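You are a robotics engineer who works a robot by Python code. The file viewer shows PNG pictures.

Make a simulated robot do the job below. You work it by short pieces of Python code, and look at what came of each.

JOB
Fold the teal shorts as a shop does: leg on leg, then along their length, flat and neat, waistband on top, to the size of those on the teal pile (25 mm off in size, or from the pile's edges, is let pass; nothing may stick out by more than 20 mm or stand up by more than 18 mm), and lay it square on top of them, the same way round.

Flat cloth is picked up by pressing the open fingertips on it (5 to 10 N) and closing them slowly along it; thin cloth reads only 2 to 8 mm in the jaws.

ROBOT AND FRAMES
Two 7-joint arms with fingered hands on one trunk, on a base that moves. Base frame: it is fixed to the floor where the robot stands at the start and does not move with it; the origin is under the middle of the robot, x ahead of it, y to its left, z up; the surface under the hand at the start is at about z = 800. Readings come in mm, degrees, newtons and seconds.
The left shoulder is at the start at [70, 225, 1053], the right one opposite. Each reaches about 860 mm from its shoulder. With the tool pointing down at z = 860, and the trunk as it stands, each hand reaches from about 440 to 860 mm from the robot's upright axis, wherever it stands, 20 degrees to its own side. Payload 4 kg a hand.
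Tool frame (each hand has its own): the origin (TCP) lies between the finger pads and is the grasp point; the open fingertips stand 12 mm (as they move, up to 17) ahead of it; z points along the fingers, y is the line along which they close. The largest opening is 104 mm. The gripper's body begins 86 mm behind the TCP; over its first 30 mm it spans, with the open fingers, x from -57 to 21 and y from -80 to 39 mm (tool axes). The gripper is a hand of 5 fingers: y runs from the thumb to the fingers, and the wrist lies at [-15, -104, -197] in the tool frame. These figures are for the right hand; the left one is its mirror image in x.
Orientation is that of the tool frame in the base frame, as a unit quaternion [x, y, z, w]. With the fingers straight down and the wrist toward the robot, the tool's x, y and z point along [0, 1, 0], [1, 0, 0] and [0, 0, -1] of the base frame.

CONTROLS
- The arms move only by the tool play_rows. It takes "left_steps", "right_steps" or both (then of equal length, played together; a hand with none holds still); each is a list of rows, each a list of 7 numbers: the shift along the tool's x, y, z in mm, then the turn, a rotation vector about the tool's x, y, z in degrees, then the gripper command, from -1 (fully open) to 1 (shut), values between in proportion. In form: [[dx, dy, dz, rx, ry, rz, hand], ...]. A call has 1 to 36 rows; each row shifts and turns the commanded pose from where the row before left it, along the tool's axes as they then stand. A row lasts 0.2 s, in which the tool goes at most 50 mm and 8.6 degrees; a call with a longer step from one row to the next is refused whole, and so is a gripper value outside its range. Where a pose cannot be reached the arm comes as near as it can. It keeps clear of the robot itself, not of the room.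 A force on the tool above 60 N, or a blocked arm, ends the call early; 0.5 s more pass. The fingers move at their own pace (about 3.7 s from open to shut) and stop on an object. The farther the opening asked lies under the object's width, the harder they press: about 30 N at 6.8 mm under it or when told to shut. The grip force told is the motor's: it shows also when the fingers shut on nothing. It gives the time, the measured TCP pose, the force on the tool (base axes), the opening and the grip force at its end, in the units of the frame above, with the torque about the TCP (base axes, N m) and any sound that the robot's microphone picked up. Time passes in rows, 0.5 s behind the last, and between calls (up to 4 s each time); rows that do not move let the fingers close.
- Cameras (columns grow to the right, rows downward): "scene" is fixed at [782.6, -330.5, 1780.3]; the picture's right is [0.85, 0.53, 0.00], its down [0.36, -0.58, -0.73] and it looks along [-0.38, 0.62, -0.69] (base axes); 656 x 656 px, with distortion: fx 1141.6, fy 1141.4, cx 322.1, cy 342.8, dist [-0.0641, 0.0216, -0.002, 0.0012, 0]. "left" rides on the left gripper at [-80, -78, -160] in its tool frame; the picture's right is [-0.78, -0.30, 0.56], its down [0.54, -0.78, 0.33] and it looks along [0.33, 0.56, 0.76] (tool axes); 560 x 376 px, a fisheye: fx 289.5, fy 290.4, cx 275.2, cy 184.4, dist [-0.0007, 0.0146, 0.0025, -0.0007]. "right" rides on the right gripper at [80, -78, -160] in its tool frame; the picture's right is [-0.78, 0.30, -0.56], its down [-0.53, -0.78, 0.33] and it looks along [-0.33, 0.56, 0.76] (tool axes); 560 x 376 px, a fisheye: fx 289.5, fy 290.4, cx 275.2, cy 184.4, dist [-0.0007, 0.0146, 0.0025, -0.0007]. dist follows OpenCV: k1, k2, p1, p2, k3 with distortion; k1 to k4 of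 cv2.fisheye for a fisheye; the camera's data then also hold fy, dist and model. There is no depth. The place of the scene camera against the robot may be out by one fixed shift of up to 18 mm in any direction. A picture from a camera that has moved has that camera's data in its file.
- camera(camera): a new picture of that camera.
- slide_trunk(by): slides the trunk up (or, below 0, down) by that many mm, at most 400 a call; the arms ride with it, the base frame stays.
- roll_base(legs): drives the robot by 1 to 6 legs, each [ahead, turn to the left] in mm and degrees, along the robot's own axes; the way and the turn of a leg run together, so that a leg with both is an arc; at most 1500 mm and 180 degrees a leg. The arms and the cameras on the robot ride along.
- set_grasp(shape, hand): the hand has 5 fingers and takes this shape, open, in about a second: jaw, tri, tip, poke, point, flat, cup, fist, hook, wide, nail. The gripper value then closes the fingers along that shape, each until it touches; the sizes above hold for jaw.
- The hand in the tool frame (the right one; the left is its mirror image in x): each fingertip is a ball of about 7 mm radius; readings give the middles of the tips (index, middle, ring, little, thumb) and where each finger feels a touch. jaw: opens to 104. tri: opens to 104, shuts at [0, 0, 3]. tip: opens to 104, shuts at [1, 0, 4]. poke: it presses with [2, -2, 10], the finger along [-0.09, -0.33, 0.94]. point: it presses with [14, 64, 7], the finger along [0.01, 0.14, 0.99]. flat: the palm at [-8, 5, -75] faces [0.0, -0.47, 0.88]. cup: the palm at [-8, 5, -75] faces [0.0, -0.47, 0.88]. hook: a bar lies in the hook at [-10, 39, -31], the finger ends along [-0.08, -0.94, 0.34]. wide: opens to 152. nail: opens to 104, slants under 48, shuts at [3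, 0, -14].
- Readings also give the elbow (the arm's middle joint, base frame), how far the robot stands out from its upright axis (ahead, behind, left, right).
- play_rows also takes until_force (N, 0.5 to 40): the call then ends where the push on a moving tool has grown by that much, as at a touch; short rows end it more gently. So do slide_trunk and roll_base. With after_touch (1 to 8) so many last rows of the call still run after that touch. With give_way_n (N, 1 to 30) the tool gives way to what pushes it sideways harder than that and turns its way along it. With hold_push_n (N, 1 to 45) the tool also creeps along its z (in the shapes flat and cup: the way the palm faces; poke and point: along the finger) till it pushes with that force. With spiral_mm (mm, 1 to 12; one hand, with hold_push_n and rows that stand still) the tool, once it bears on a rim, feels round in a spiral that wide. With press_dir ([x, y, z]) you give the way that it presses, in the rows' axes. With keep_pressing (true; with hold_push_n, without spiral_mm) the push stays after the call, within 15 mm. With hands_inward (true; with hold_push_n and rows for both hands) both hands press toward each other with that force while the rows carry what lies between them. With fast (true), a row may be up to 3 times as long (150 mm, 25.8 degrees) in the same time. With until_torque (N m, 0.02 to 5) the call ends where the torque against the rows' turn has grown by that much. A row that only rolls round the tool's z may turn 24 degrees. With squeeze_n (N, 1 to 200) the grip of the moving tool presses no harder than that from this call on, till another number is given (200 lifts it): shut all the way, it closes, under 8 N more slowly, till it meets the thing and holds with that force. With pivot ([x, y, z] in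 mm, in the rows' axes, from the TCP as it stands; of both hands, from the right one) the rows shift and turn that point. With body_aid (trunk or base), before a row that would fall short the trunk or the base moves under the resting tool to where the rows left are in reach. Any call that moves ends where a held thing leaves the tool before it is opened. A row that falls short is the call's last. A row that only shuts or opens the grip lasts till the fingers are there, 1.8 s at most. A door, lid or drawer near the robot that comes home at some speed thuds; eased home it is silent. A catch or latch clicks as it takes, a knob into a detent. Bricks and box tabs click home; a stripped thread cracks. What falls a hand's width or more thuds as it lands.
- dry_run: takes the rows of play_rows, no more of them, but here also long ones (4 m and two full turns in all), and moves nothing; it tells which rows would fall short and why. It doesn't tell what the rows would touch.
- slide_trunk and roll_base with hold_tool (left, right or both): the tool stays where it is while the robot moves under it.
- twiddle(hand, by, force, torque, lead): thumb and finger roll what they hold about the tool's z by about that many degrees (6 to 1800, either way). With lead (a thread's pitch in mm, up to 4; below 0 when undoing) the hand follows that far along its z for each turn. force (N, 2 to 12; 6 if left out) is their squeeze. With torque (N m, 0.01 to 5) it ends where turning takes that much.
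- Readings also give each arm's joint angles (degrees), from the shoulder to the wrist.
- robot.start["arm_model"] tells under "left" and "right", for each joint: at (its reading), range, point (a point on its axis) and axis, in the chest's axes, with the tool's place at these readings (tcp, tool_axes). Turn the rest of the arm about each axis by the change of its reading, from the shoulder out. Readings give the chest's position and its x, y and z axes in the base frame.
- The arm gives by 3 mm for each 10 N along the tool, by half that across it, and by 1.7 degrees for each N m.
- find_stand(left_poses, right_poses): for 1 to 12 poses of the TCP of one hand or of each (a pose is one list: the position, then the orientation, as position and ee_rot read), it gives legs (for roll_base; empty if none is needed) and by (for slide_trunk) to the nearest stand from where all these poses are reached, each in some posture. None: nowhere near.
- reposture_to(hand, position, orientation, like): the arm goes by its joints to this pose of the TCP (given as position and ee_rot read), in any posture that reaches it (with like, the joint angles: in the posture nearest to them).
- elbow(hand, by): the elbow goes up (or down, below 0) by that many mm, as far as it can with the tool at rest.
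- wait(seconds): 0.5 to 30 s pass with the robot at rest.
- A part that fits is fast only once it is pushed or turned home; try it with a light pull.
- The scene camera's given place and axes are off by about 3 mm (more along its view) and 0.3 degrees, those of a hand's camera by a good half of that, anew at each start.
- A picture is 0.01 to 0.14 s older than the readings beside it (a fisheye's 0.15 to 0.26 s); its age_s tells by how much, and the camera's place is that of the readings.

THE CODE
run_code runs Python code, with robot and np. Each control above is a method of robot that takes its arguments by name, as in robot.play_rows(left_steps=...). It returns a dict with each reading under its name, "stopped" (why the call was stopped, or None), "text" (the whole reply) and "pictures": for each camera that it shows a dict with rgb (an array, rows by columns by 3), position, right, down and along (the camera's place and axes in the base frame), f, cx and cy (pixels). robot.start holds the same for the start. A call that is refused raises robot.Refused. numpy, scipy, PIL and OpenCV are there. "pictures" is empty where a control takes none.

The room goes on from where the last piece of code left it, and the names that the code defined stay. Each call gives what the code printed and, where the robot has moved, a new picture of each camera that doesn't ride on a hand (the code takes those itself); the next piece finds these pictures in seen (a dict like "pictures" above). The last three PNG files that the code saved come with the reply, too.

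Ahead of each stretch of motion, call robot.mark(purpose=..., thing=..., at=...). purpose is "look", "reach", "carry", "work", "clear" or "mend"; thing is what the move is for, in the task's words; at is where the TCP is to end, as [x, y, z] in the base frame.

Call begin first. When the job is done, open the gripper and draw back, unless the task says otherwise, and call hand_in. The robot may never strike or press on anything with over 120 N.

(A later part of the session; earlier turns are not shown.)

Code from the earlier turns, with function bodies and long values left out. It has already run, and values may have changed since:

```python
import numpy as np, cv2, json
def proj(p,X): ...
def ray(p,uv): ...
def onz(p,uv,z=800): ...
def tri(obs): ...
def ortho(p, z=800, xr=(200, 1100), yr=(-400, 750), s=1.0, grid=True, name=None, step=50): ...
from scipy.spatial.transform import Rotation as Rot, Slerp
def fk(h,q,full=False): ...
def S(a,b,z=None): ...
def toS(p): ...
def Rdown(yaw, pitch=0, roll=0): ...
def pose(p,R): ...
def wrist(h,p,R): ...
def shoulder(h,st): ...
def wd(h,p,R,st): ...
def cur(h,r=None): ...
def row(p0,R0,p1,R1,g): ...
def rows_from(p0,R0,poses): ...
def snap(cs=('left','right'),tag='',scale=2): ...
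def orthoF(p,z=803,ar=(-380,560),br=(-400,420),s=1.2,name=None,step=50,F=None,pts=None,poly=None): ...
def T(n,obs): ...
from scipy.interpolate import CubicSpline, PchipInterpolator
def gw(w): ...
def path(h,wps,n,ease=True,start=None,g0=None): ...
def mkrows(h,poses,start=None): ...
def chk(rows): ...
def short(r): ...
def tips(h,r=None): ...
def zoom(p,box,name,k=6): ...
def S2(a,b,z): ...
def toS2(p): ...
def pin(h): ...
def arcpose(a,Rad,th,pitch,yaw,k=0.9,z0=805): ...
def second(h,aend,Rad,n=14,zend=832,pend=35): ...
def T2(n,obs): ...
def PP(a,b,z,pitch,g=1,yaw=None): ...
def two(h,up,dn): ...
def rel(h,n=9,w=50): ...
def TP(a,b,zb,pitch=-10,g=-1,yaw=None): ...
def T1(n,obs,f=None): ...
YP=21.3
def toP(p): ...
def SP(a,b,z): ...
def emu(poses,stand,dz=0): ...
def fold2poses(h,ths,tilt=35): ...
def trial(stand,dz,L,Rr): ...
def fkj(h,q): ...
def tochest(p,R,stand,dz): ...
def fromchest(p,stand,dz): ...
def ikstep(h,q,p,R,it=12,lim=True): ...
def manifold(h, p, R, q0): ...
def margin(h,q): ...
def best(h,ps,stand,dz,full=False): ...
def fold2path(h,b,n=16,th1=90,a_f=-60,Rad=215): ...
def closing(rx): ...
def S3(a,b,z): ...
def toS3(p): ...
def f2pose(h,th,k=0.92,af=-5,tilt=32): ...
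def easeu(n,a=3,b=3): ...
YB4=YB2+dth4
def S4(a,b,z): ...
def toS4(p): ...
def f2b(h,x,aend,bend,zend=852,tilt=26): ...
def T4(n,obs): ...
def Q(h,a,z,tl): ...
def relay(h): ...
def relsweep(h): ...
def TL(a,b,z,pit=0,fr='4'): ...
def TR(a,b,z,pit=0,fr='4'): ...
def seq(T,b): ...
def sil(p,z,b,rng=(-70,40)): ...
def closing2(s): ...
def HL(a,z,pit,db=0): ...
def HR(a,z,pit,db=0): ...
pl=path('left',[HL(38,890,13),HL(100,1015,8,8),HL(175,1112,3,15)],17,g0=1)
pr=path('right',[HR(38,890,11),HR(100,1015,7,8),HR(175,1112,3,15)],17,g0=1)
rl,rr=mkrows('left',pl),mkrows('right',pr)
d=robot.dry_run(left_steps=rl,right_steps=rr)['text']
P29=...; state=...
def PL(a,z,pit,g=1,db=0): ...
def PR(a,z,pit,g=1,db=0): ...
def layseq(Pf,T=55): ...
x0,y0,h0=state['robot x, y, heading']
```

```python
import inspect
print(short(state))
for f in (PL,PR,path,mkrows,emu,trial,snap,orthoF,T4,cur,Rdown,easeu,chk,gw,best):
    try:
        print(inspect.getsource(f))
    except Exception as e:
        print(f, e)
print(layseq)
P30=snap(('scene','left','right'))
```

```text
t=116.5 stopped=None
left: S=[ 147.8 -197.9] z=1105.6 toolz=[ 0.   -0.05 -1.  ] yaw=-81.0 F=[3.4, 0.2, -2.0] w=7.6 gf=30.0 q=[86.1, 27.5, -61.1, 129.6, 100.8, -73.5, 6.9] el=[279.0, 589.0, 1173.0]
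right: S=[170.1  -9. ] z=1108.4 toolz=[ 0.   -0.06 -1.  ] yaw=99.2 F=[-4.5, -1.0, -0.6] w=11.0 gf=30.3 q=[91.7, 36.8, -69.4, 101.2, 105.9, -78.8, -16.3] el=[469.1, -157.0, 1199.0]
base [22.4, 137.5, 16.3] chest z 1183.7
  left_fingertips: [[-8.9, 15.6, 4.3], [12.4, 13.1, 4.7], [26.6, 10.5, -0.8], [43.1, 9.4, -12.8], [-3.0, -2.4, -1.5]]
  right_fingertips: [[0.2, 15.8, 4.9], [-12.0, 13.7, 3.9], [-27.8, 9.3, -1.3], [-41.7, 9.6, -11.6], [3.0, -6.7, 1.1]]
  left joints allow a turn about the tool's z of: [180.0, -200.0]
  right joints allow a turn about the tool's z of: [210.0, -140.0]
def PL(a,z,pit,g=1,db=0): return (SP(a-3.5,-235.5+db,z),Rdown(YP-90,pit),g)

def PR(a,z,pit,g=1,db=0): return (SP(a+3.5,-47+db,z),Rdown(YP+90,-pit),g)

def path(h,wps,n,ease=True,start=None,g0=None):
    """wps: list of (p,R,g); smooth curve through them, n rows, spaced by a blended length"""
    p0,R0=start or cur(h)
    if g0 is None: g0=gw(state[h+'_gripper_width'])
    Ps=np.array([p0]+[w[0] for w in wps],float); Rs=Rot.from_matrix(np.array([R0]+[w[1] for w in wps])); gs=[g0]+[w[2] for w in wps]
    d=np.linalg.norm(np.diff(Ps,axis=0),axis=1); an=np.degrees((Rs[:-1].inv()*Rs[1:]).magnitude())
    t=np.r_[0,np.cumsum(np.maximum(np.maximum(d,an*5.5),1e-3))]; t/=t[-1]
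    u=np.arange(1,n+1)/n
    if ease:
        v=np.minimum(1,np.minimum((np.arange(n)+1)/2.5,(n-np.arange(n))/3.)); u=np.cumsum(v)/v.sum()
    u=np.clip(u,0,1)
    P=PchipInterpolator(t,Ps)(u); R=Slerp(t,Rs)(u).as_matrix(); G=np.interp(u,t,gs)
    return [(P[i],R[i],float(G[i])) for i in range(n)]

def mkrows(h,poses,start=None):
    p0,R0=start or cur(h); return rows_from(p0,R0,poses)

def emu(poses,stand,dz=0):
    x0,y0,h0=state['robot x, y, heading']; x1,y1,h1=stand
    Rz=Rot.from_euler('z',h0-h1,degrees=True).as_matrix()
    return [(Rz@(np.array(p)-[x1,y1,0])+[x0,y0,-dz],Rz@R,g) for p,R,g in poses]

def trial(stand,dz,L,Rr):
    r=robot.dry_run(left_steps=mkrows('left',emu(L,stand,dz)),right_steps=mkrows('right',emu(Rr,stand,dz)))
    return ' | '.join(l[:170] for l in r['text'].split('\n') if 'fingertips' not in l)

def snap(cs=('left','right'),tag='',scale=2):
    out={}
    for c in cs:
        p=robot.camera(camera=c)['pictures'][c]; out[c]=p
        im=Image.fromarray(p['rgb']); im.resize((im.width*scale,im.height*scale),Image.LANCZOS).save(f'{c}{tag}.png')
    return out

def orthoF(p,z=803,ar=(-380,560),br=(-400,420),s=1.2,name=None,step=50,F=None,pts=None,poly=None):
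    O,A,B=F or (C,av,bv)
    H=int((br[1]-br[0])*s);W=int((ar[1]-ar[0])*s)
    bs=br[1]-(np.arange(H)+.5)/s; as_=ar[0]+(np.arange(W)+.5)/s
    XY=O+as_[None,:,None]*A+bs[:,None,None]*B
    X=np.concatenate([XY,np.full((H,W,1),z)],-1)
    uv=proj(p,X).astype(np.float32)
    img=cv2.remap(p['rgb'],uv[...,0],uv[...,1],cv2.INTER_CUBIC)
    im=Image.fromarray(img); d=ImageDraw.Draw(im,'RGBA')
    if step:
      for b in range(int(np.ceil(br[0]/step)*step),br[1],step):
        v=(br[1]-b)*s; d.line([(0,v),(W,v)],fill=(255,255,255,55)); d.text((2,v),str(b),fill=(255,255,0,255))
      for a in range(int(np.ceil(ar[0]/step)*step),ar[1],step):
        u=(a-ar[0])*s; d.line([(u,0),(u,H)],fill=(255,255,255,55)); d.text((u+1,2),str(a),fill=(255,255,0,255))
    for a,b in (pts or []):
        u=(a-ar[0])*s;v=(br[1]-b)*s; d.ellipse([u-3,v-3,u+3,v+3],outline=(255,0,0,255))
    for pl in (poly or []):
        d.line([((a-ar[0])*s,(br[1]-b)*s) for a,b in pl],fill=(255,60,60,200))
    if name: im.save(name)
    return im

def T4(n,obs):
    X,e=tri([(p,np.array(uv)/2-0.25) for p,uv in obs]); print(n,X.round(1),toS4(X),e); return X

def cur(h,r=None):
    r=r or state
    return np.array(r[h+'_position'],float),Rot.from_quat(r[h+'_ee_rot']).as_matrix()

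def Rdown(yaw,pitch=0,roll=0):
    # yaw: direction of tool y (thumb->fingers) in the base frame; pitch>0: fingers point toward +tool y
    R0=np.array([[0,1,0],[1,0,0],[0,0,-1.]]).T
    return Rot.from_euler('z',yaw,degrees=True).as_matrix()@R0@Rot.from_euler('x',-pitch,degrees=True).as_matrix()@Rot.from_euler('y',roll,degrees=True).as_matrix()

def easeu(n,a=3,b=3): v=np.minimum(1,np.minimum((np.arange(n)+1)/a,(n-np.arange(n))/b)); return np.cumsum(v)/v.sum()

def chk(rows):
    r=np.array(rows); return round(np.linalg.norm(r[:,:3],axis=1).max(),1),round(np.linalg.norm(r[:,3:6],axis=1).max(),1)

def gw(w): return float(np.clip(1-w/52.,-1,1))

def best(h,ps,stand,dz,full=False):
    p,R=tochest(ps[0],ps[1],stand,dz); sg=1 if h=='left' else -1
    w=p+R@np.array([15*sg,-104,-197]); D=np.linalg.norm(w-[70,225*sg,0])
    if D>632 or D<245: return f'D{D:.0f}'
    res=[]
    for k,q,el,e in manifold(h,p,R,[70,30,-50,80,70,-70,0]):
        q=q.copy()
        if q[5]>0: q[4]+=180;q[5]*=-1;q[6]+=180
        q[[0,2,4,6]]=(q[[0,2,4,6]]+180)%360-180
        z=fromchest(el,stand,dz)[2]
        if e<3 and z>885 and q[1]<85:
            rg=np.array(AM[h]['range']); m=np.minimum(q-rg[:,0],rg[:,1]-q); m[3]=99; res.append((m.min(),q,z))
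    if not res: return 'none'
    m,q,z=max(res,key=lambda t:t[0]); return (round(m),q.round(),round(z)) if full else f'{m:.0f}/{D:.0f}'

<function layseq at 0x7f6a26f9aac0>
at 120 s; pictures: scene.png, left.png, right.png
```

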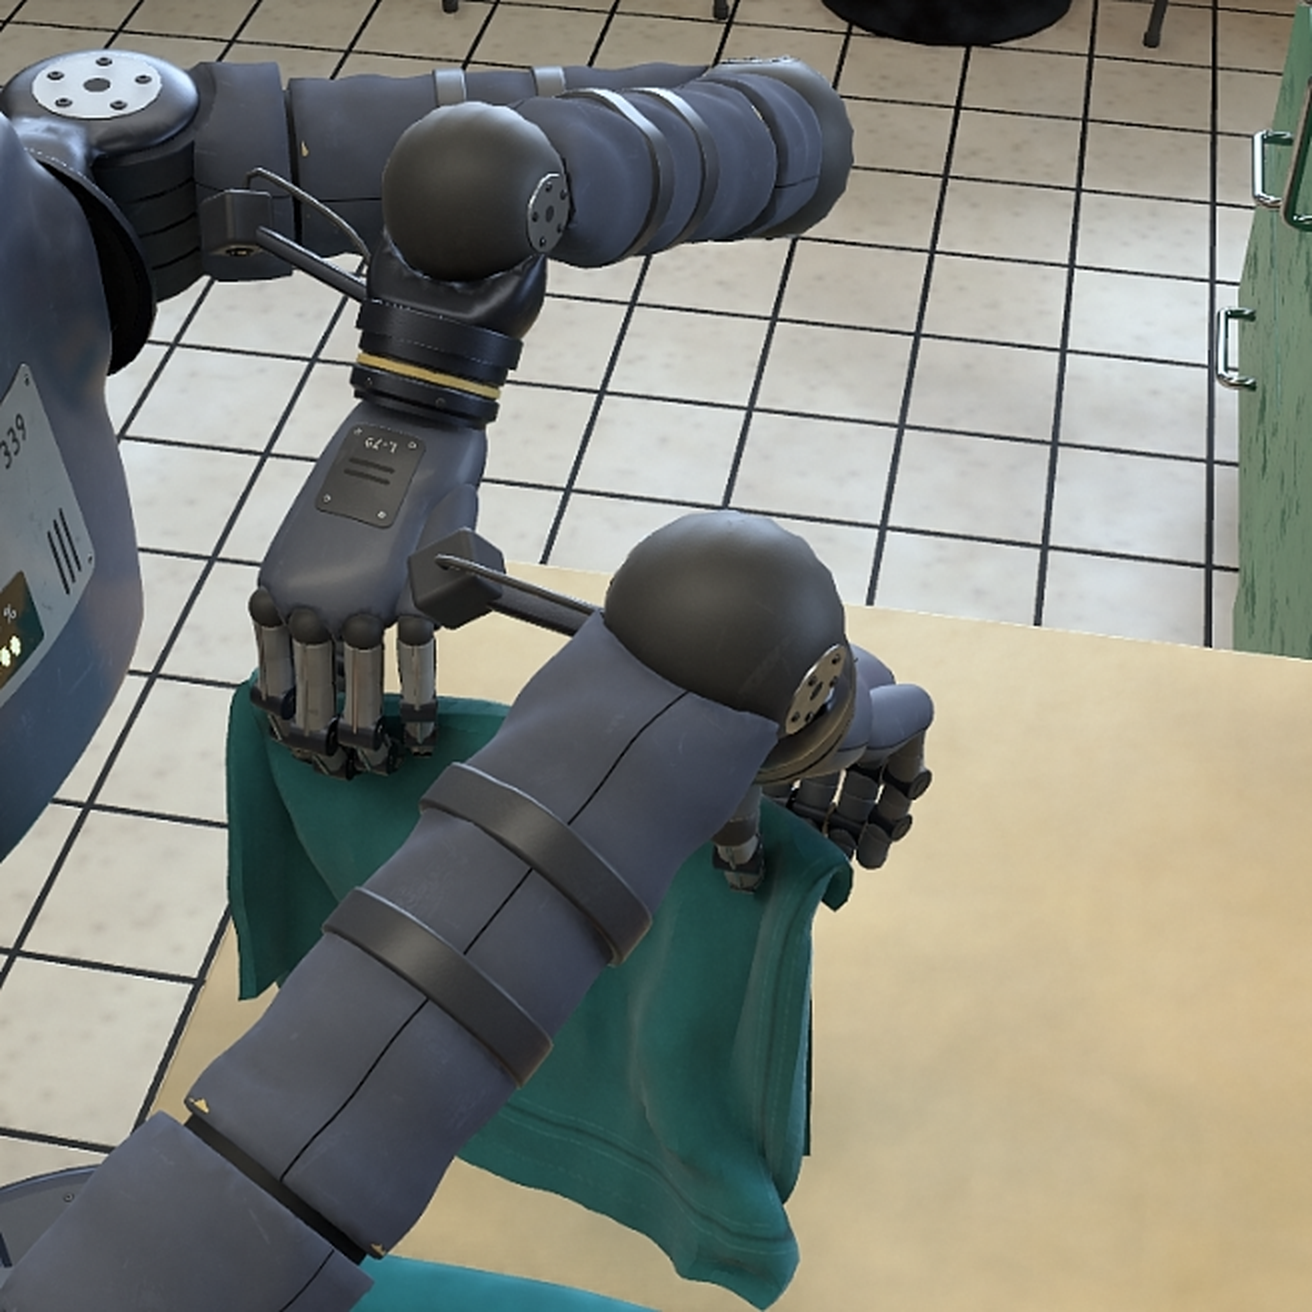

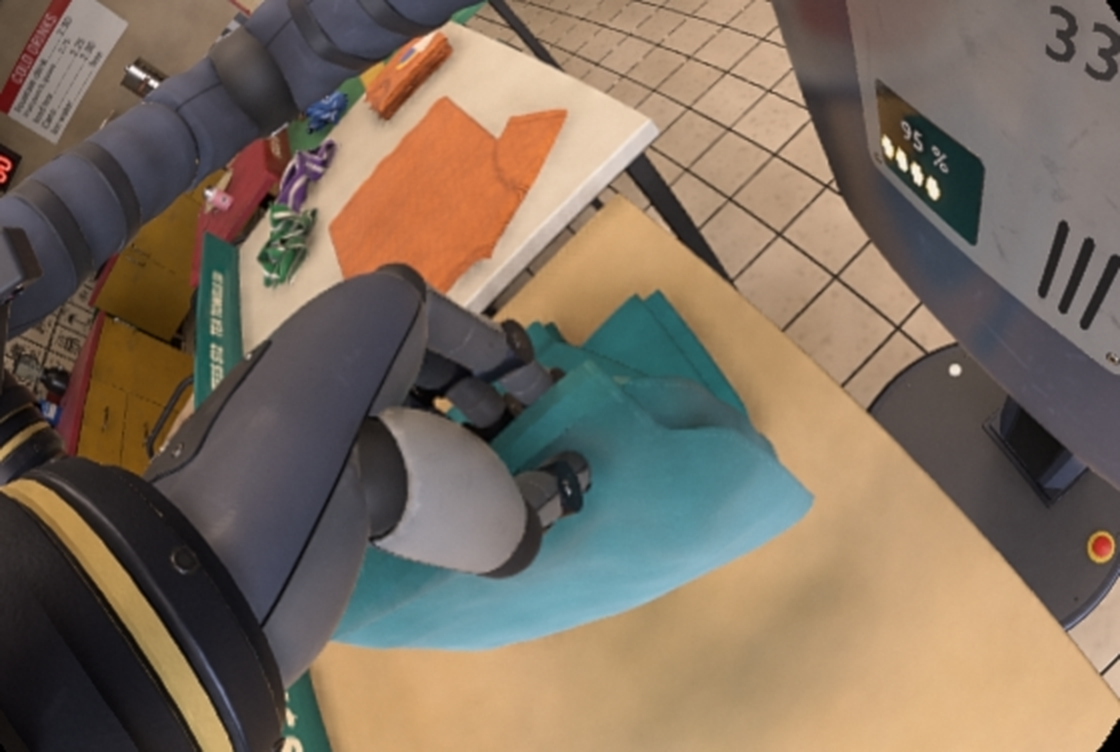

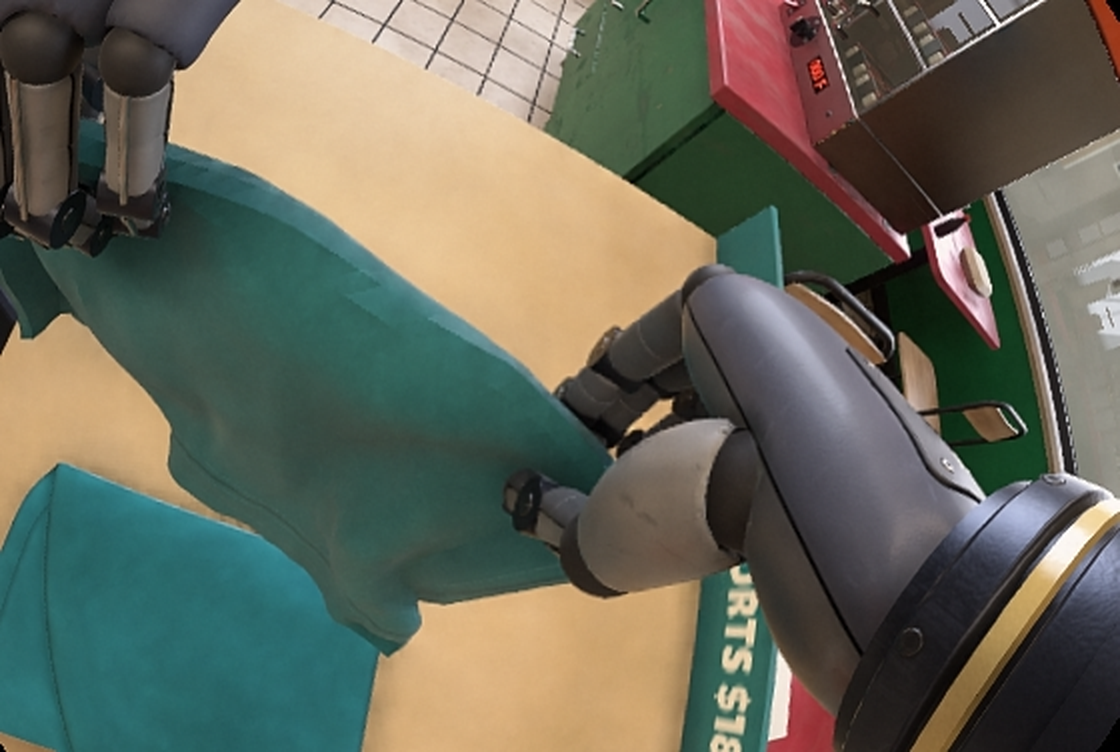

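```python
print(state['robot x, y, heading'])
def ride(h,dturn):
    x0,y0,h0=state['robot x, y, heading']
    p,R=cur(h); Rz=Rot.from_euler('z',dturn,degrees=True).as_matrix()
    return Rz@(p-[x0,y0,0])+[x0,y0,0],Rz@R
for d in (0,-8,-10,-12,-14,-17,-20):
    print(d,[ (np.round(toP(ride(h,d)[0]),0)) for h in ('left','right')])
```

```text
[22.4, 137.5, 16.3]
0 [array([ -87., -230.]), array([-40., -45.])]
-8 [array([ -47., -240.]), array([ 25., -64.])]
-10 [array([ -38., -243.]), array([ 41., -70.])]
-12 [array([ -28., -247.]), array([ 56., -76.])]
-14 [array([ -19., -251.]), array([ 71., -84.])]
-17 [array([  -5., -258.]), array([ 94., -95.])]
-20 [array([   8., -265.]), array([ 116., -108.])]
at 120 s; pictures: none, as the robot has not moved
```

```python
robot.mark(purpose='carry',thing='folded teal shorts, to the teal pile',at=[float(v) for v in ride('right',-13)[0]])
state=robot.roll_base(legs=[[0,-13]])
print(short(state))
for h in ('left','right'): print(h,toP(cur(h)[0]))
Lw=layseq(PL)[:5]; Rw=layseq(PR)[:5]
Ls=path('left',Lw,32,g0=1); Rs=path('right',Rw,32,g0=1)
rl,rr=mkrows('left',Ls),mkrows('right',Rs)
print(chk(rl),chk(rr))
print(robot.dry_run(left_steps=rl,right_steps=rr)['text'])
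for a,b in zip(Ls,Rs): print(toP(a[0]),round(a[0][2]),toP(b[0]),round(b[0][2]),round(np.linalg.norm(a[0]-b[0]),1))
P31=snap(('scene','left','right'))
```

```text
t=121.8 stopped=None
left: S=[ 214.2 -209. ] z=1105.8 toolz=[-0.01 -0.04 -1.  ] yaw=-94.4 F=[2.3, -0.1, -0.9] w=7.6 gf=30.3 q=[86.1, 27.5, -61.1, 129.6, 100.8, -73.6, 6.8] el=[376.0, 518.0, 1173.0]
right: S=[279.6 -30.6] z=1108.8 toolz=[-0.01 -0.06 -1.  ] yaw=85.8 F=[-3.4, -0.4, -0.4] w=11.0 gf=29.4 q=[91.8, 36.9, -69.4, 101.4, 105.7, -78.7, -16.1] el=[389.0, -252.0, 1199.0]
base [24.7, 136.1, 2.9] chest z 1183.7
  left_fingertips: [[-8.9, 15.6, 4.3], [12.4, 13.1, 4.7], [26.6, 10.5, -0.8], [43.1, 9.4, -12.8], [-3.0, -2.4, -1.5]]
  right_fingertips: [[0.2, 15.8, 4.9], [-12.0, 13.7, 3.9], [-27.8, 9.3, -1.3], [-41.7, 9.6, -11.6], [3.0, -6.7, 1.1]]
left [ -22.4 -249.2]
right [ 66. -81.]
(np.float64(26.9), np.float64(3.7)) (np.float64(26.6), np.float64(3.6))
every row is in reach
left fingertips at the last pose, as now bent (base frame): [[343.0, 64.0, 870.0], [362.0, 73.0, 868.0], [374.0, 84.0, 868.0], [385.0, 99.0, 875.0], [343.0, 80.0, 859.0]]
right fingertips at the last pose, as now bent (base frame): [[522.0, 147.0, 845.0], [535.0, 151.0, 847.0], [549.0, 157.0, 854.0], [559.0, 172.0, 859.0], [524.0, 136.0, 866.0]]
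[ -14.2 -248.1] 1106 [ 68.7 -78.1] 1109 189.1
[   2.3 -246.1] 1106 [ 75.  -72.8] 1109 187.9
[  22.9 -243.7] 1106 [ 84.2 -66.9] 1108 187.2
[  43.4 -241.7] 1106 [ 94.7 -61.7] 1108 187.2
[  63.9 -239.9] 1106 [106.4 -57.1] 1107 187.6
[  84.4 -238.3] 1105 [118.8 -53.2] 1107 188.3
[ 104.7 -237. ] 1105 [131.9 -49.7] 1106 189.3
[ 125.1 -236. ] 1105 [145.6 -46.6] 1105 190.5
[ 145.9 -235.2] 1105 [164.6 -44.7] 1103 191.4
[ 170.7 -234.9] 1103 [189.2 -44.2] 1101 191.6
[ 197.4 -234.8] 1100 [215.5 -44.6] 1097 191.1
[ 223. -235.] 1096 [239.9 -45.5] 1093 190.3
[ 244.2 -235.2] 1091 [258.7 -46.4] 1088 189.4
[ 257.9 -235.4] 1085 [268.1 -47. ] 1082 188.8
[ 261.3 -235.5] 1078 [266.5 -47. ] 1071 188.7
[ 256.  -235.5] 1061 [258.9 -47. ] 1051 188.8
[ 246.4 -235.5] 1038 [248.8 -47. ] 1029 188.7
[ 235.8 -235.5] 1019 [238.4 -47. ] 1013 188.6
[ 223.8 -235.5] 1004 [225.8 -47. ] 999 188.6
[ 209.3 -235.5] 990 [211. -47.] 985 188.6
[ 192.9 -235.5] 977 [194.7 -47. ] 973 188.5
[ 175.5 -235.5] 964 [177.6 -47. ] 961 188.5
[ 157.7 -235.5] 952 [160.4 -47. ] 949 188.5
[ 140.3 -235.5] 940 [143.7 -47. ] 938 188.5
[ 124.1 -235.5] 928 [128.2 -47. ] 926 188.6
[ 108.5 -235.5] 916 [113.1 -47. ] 914 188.6
[  92.9 -235.5] 904 [ 98. -47.] 903 188.6
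[  77.5 -235.5] 893 [ 83. -47.] 892 188.6
[  62.1 -235.5] 882 [ 68.1 -47. ] 881 188.6
[  46.7 -235.5] 871 [ 53.3 -47. ] 870 188.6
[  36.6 -235.5] 864 [ 43.4 -47. ] 863 188.6
[  31.5 -235.5] 860 [ 38.5 -47. ] 860 188.6
at 123 s; pictures: scene, scene.png, left.png, right.png
```

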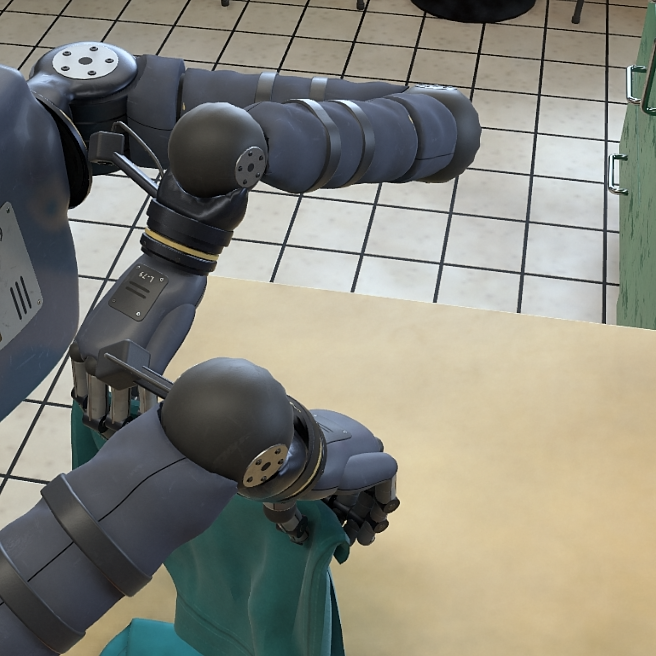

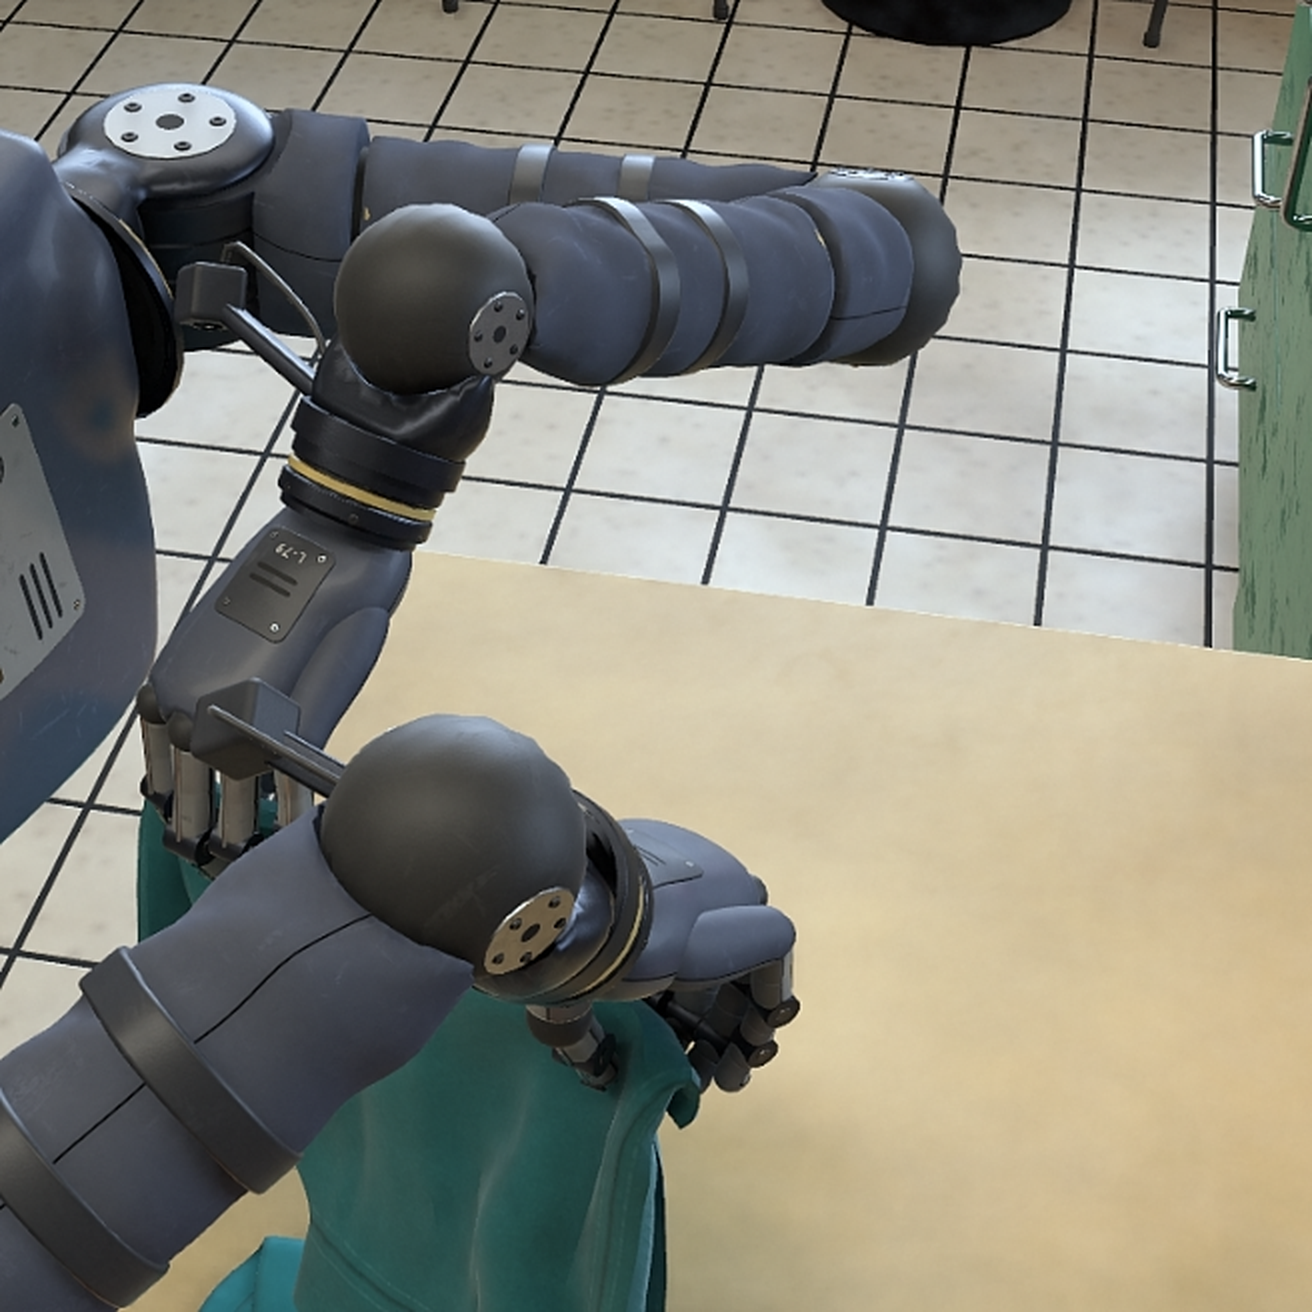

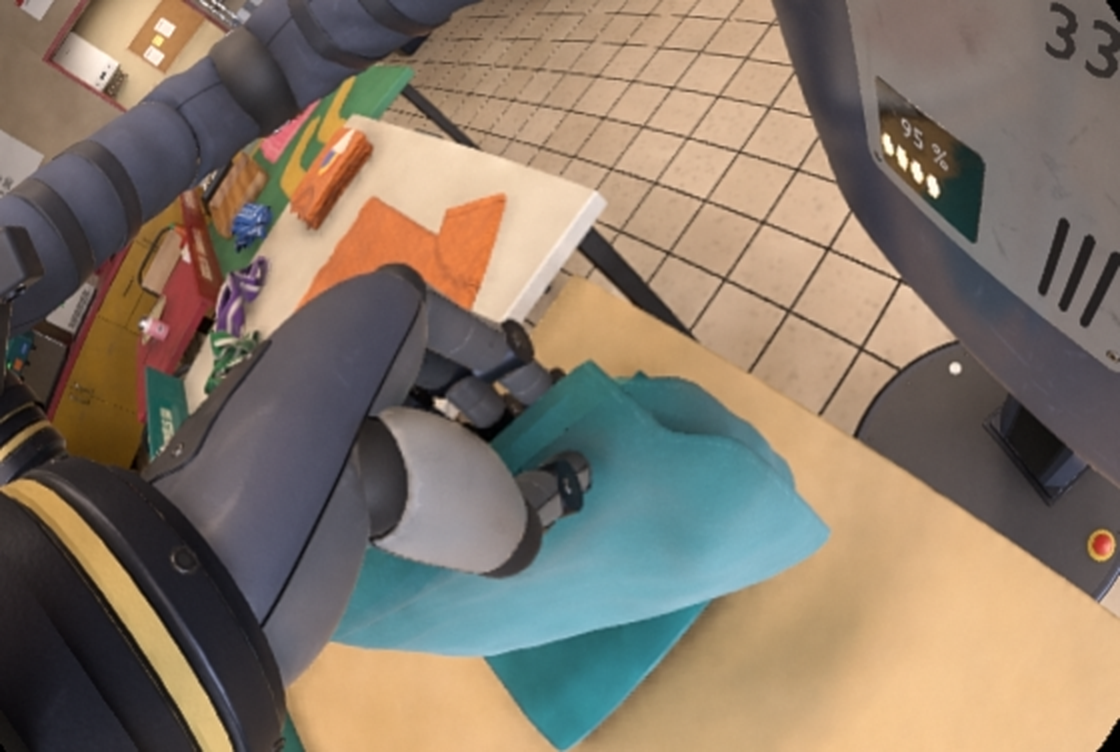

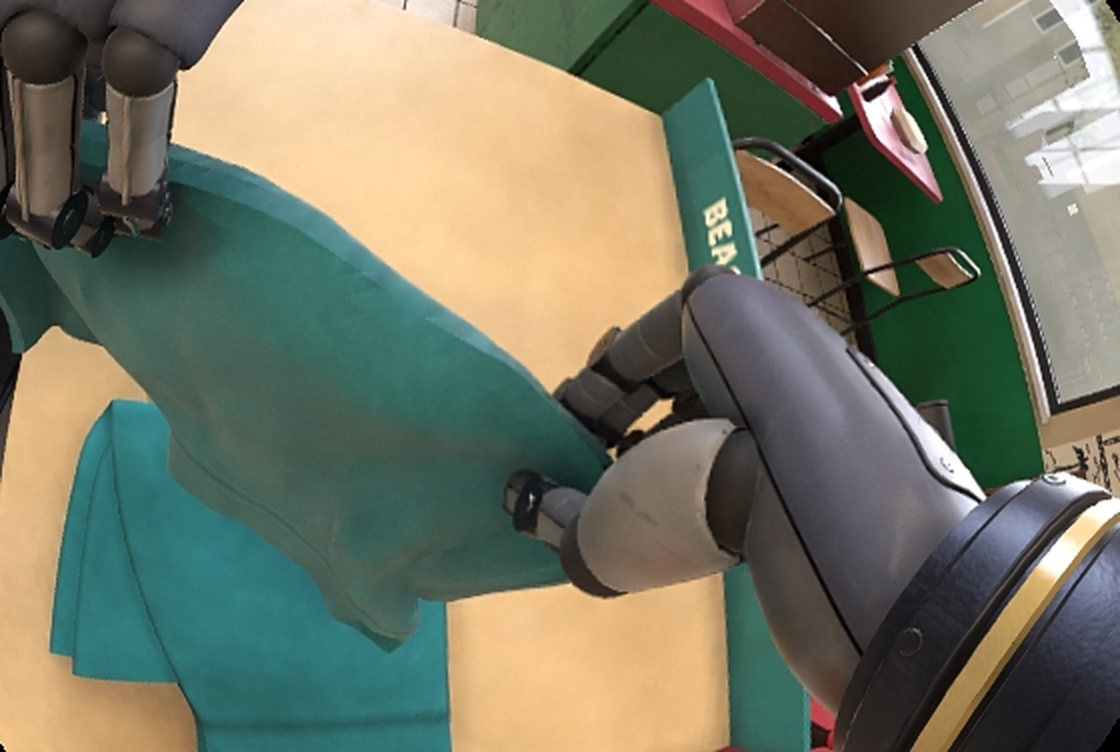

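```python
def pairpath(Lw,Rw,n,a=2.5,b=3.,startL=None,startR=None,g0=(1,1)):
    """both hands on one common clock; the distance between them is blended linearly"""
    pl,Rl=startL or cur('left'); pr,Rr_=startR or cur('right')
    L=np.array([pl]+[w[0] for w in Lw]); R=np.array([pr]+[w[0] for w in Rw])
    RL=Rot.from_matrix(np.array([Rl]+[w[1] for w in Lw])); RR=Rot.from_matrix(np.array([Rr_]+[w[1] for w in Rw]))
    M=(L+R)/2; D=R-L; dist=np.linalg.norm(D,axis=1)
    d=np.linalg.norm(np.diff(M,axis=0),axis=1); an=np.degrees((RL[:-1].inv()*RL[1:]).magnitude())
    t=np.r_[0,np.cumsum(np.maximum(np.maximum(d,an*5.5),1e-3))]; t/=t[-1]
    u=np.clip(easeu(n,a,b),0,1)
    Mu=PchipInterpolator(t,M)(u); Du=np.array([np.interp(u,t,D[:,k]) for k in range(3)]).T
    Du*= (np.interp(u,t,dist)/np.linalg.norm(Du,axis=1))[:,None]
    A=Slerp(t,RL)(u).as_matrix(); B=Slerp(t,RR)(u).as_matrix()
    gl=np.interp(u,t,[g0[0]]+[w[2] for w in Lw]); gr=np.interp(u,t,[g0[1]]+[w[2] for w in Rw])
    return [(Mu[i]-Du[i]/2,A[i],float(gl[i])) for i in range(n)],[(Mu[i]+Du[i]/2,B[i],float(gr[i])) for i in range(n)]
Ls,Rs=pairpath([PL(170,1100,3),PL(262,1080,3)],[PR(170,1100,3),PR(262,1080,3)],14,b=4)
rl,rr=mkrows('left',Ls),mkrows('right',Rs); print(chk(rl),chk(rr))
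for a,b in zip(Ls,Rs): print(toP(a[0]),round(a[0][2]),toP(b[0]),round(b[0][2]),round(np.linalg.norm(a[0]-b[0]),1))
d=robot.dry_run(left_steps=rl,right_steps=rr)['text']; print(d)
if d.startswith('every row'):
    robot.mark(purpose='carry',thing='folded teal shorts, to the teal pile',at=[float(v) for v in Rs[-1][0]])
    state=robot.play_rows(left_steps=rl,right_steps=rr)
    print(short(state))
    for h in ('left','right'): print(h,toP(cur(h)[0]))
    P32=snap(('left','right'))
```

```text
(np.float64(26.5), np.float64(3.6)) (np.float64(21.0), np.float64(3.6))
[ -12.1 -248.1] 1106 [ 72.2 -77.9] 1109 189.9
[   8.7 -246. ] 1106 [ 84.6 -72.1] 1108 189.8
[  34.9 -243.8] 1105 [ 99.8 -65.6] 1108 189.6
[  61.2 -241.7] 1105 [114.7 -60. ] 1106 189.4
[  87.7 -239.9] 1104 [129.6 -55.4] 1105 189.2
[ 114.1 -238.2] 1103 [144.3 -51.6] 1104 189.0
[ 140.5 -236.8] 1101 [158.9 -48.8] 1102 188.8
[ 166.6 -235.5] 1100 [173.6 -47. ] 1100 188.6
[ 187.  -234.5] 1097 [194. -46.] 1097 188.6
[ 207.5 -234.1] 1093 [214.5 -45.6] 1093 188.6
[ 227.9 -234.2] 1088 [234.9 -45.7] 1088 188.6
[ 243.2 -234.7] 1084 [250.2 -46.2] 1084 188.6
[ 253.4 -235.2] 1081 [260.4 -46.7] 1081 188.6
[ 258.5 -235.5] 1080 [265.5 -47. ] 1080 188.6
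every row is in reach
left fingertips at the last pose, as now bent (base frame): [[426.0, -149.0, 1076.0], [445.0, -140.0, 1076.0], [458.0, -131.0, 1081.0], [472.0, -124.0, 1093.0], [426.0, -131.0, 1081.0]]
right fingertips at the last pose, as now bent (base frame): [[601.0, -55.0, 1076.0], [614.0, -53.0, 1076.0], [630.0, -51.0, 1081.0], [643.0, -45.0, 1092.0], [607.0, -77.0, 1080.0]]
t=130.2 stopped=None
left: S=[ 490.8 -158.1] z=1079.6 toolz=[ 0.02 -0.05 -1.  ] yaw=-69.0 F=[1.5, 1.1, -1.3] w=7.6 gf=30.0 q=[103.6, -12.5, -87.6, 82.3, 85.3, -54.8, 28.9] el=[395.0, 292.0, 1260.0]
right: S=[473.2  29.8] z=1079.6 toolz=[ 0.02 -0.05 -1.  ] yaw=111.5 F=[-2.0, 0.6, -0.6] w=10.6 gf=29.5 q=[88.3, 39.0, -66.8, 64.0, 113.7, -103.5, -75.5] el=[383.0, -262.0, 1184.0]
base [24.7, 136.1, 2.9] chest z 1184.5
  left_fingertips: [[-8.9, 15.6, 4.3], [12.4, 13.1, 4.7], [26.6, 10.5, -0.8], [43.1, 9.4, -12.8], [-3.0, -2.4, -1.5]]
  right_fingertips: [[0.2, 15.8, 4.9], [-12.3, 12.8, 4.2], [-28.6, 7.7, -1.2], [-41.7, 9.6, -11.6], [4.5, -5.8, 1.1]]
  left joints allow a turn about the tool's z of: [50.0, -30.0]
  right joints allow a turn about the tool's z of: [260.0, -60.0]
left [ 258.5 -235.4]
right [265.9 -46.8]
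at 131 s; pictures: scene, left.png, right.png
```

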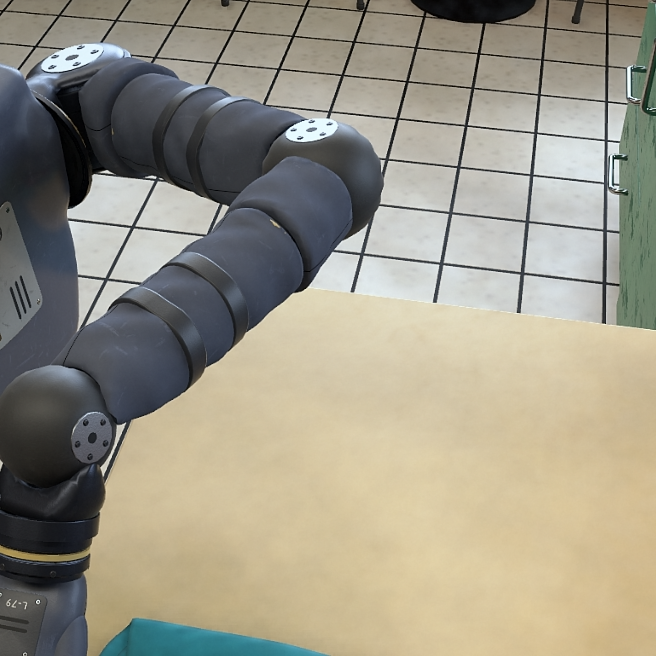

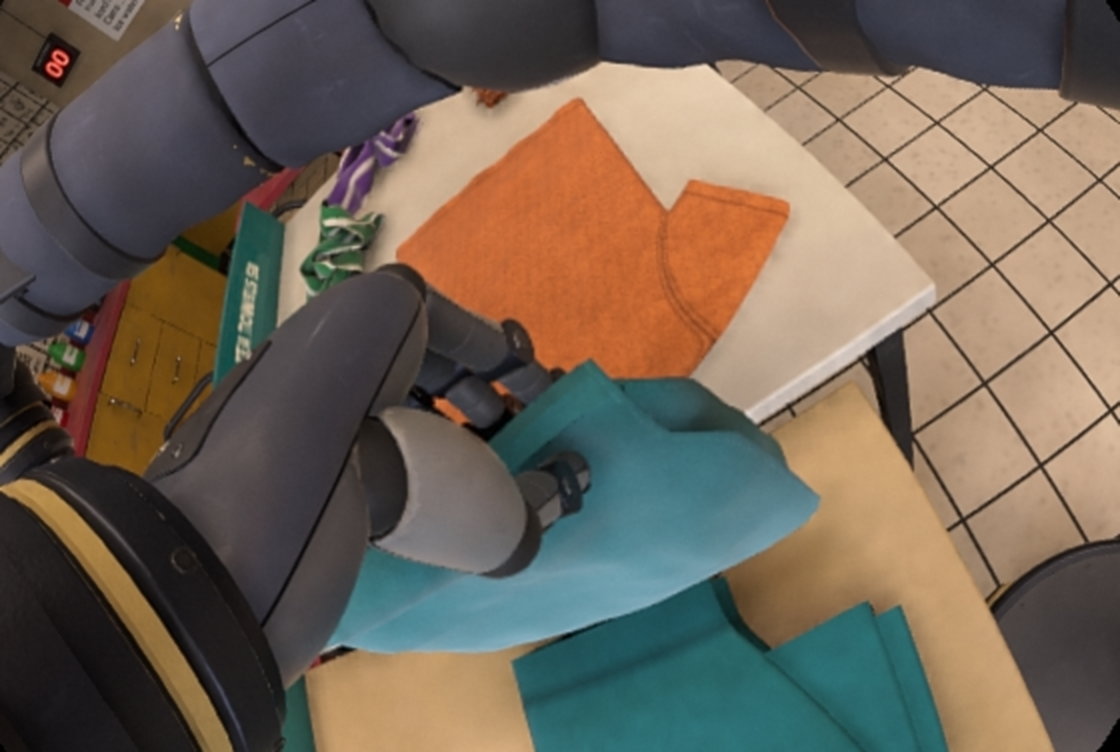

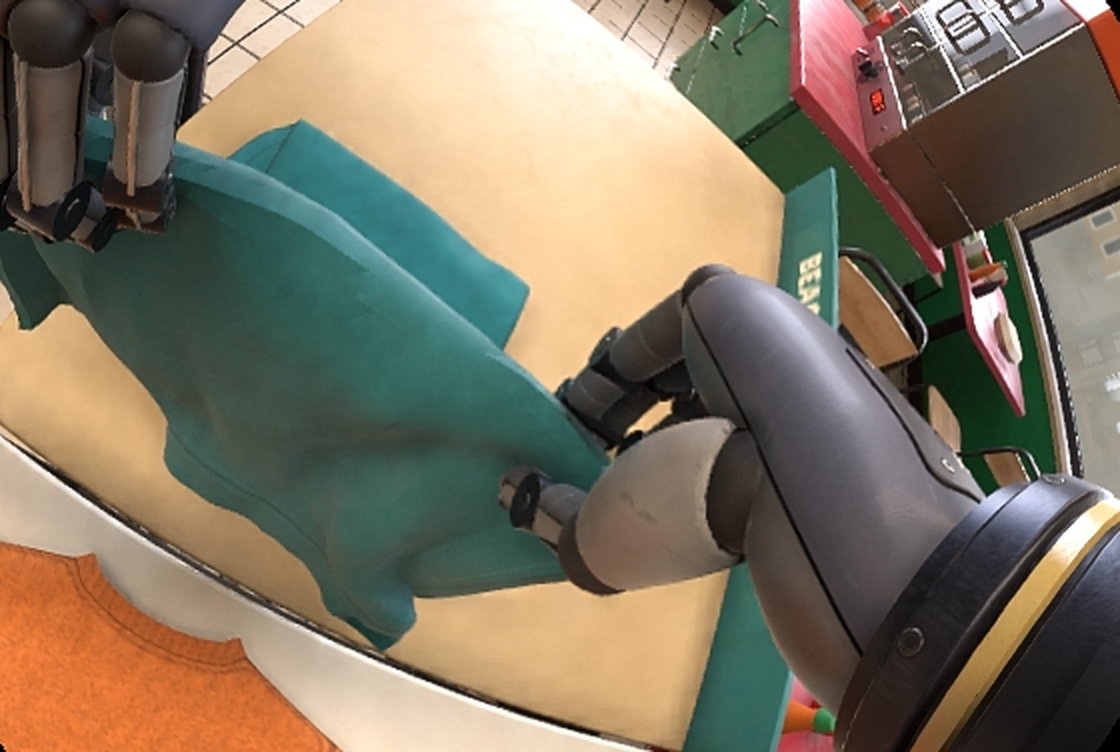

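```python
Ls,Rs=pairpath([PL(240,1022,12),PL(185,972,22),PL(125,928,33)],[PR(240,1022,12),PR(185,972,22),PR(125,928,33)],14,b=3)
rl,rr=mkrows('left',Ls),mkrows('right',Rs); print(chk(rl),chk(rr))
d=robot.dry_run(left_steps=rl,right_steps=rr)['text']; print(d)
if d.startswith('every row'):
    robot.mark(purpose='carry',thing='folded teal shorts, laid down on the teal pile',at=[float(v) for v in Rs[-1][0]])
    state=robot.play_rows(left_steps=rl,right_steps=rr)
    print(short(state))
    for h in ('left','right'): print(h,toP(cur(h)[0]))
    P33=snap(('scene','left','right'))
```

```text
(np.float64(17.9), np.float64(2.6)) (np.float64(17.9), np.float64(2.6))
every row is in reach
left fingertips at the last pose, as now bent (base frame): [[377.0, -22.0, 933.0], [395.0, -13.0, 932.0], [407.0, -2.0, 935.0], [420.0, 11.0, 944.0], [376.0, -3.0, 929.0]]
right fingertips at the last pose, as now bent (base frame): [[554.0, 68.0, 917.0], [567.0, 70.0, 918.0], [582.0, 75.0, 925.0], [592.0, 87.0, 934.0], [556.0, 51.0, 931.0]]
t=136.2 stopped=None
left: S=[ 354.6 -176. ] z=928.8 toolz=[ 0.2  -0.5  -0.84] yaw=-68.8 F=[1.3, 3.1, -1.9] w=6.8 gf=29.7 q=[63.4, 23.1, -95.5, 124.1, 7.5, -36.5, 58.3] el=[354.0, 492.0, 1043.0]
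right: S=[336.6  12.2] z=928.2 toolz=[ 0.2  -0.5  -0.84] yaw=111.2 F=[-1.9, 0.0, -0.2] w=7.6 gf=29.7 q=[81.5, 25.4, -83.7, 88.0, 84.9, -89.4, -46.4] el=[415.0, -191.0, 1141.0]
base [24.7, 136.1, 2.9] chest z 1184.2
  left_fingertips: [[-2.0, 16.1, 4.9], [11.9, 13.6, 3.6], [27.1, 8.8, 0.2], [43.1, 8.4, -11.7], [-1.6, -0.9, -1.0]]
  right_fingertips: [[0.8, 14.7, 3.6], [-10.5, 10.5, 3.2], [-26.8, 7.0, -2.0], [-42.9, 7.1, -11.6], [8.1, -4.7, 1.2]]
  left joints allow a turn about the tool's z of: [140.0, -90.0]
  right joints allow a turn about the tool's z of: [200.0, -130.0]
left [ 121.1 -235. ]
right [128.1 -46.1]
at 137 s; pictures: scene, scene.png, left.png, right.png
```

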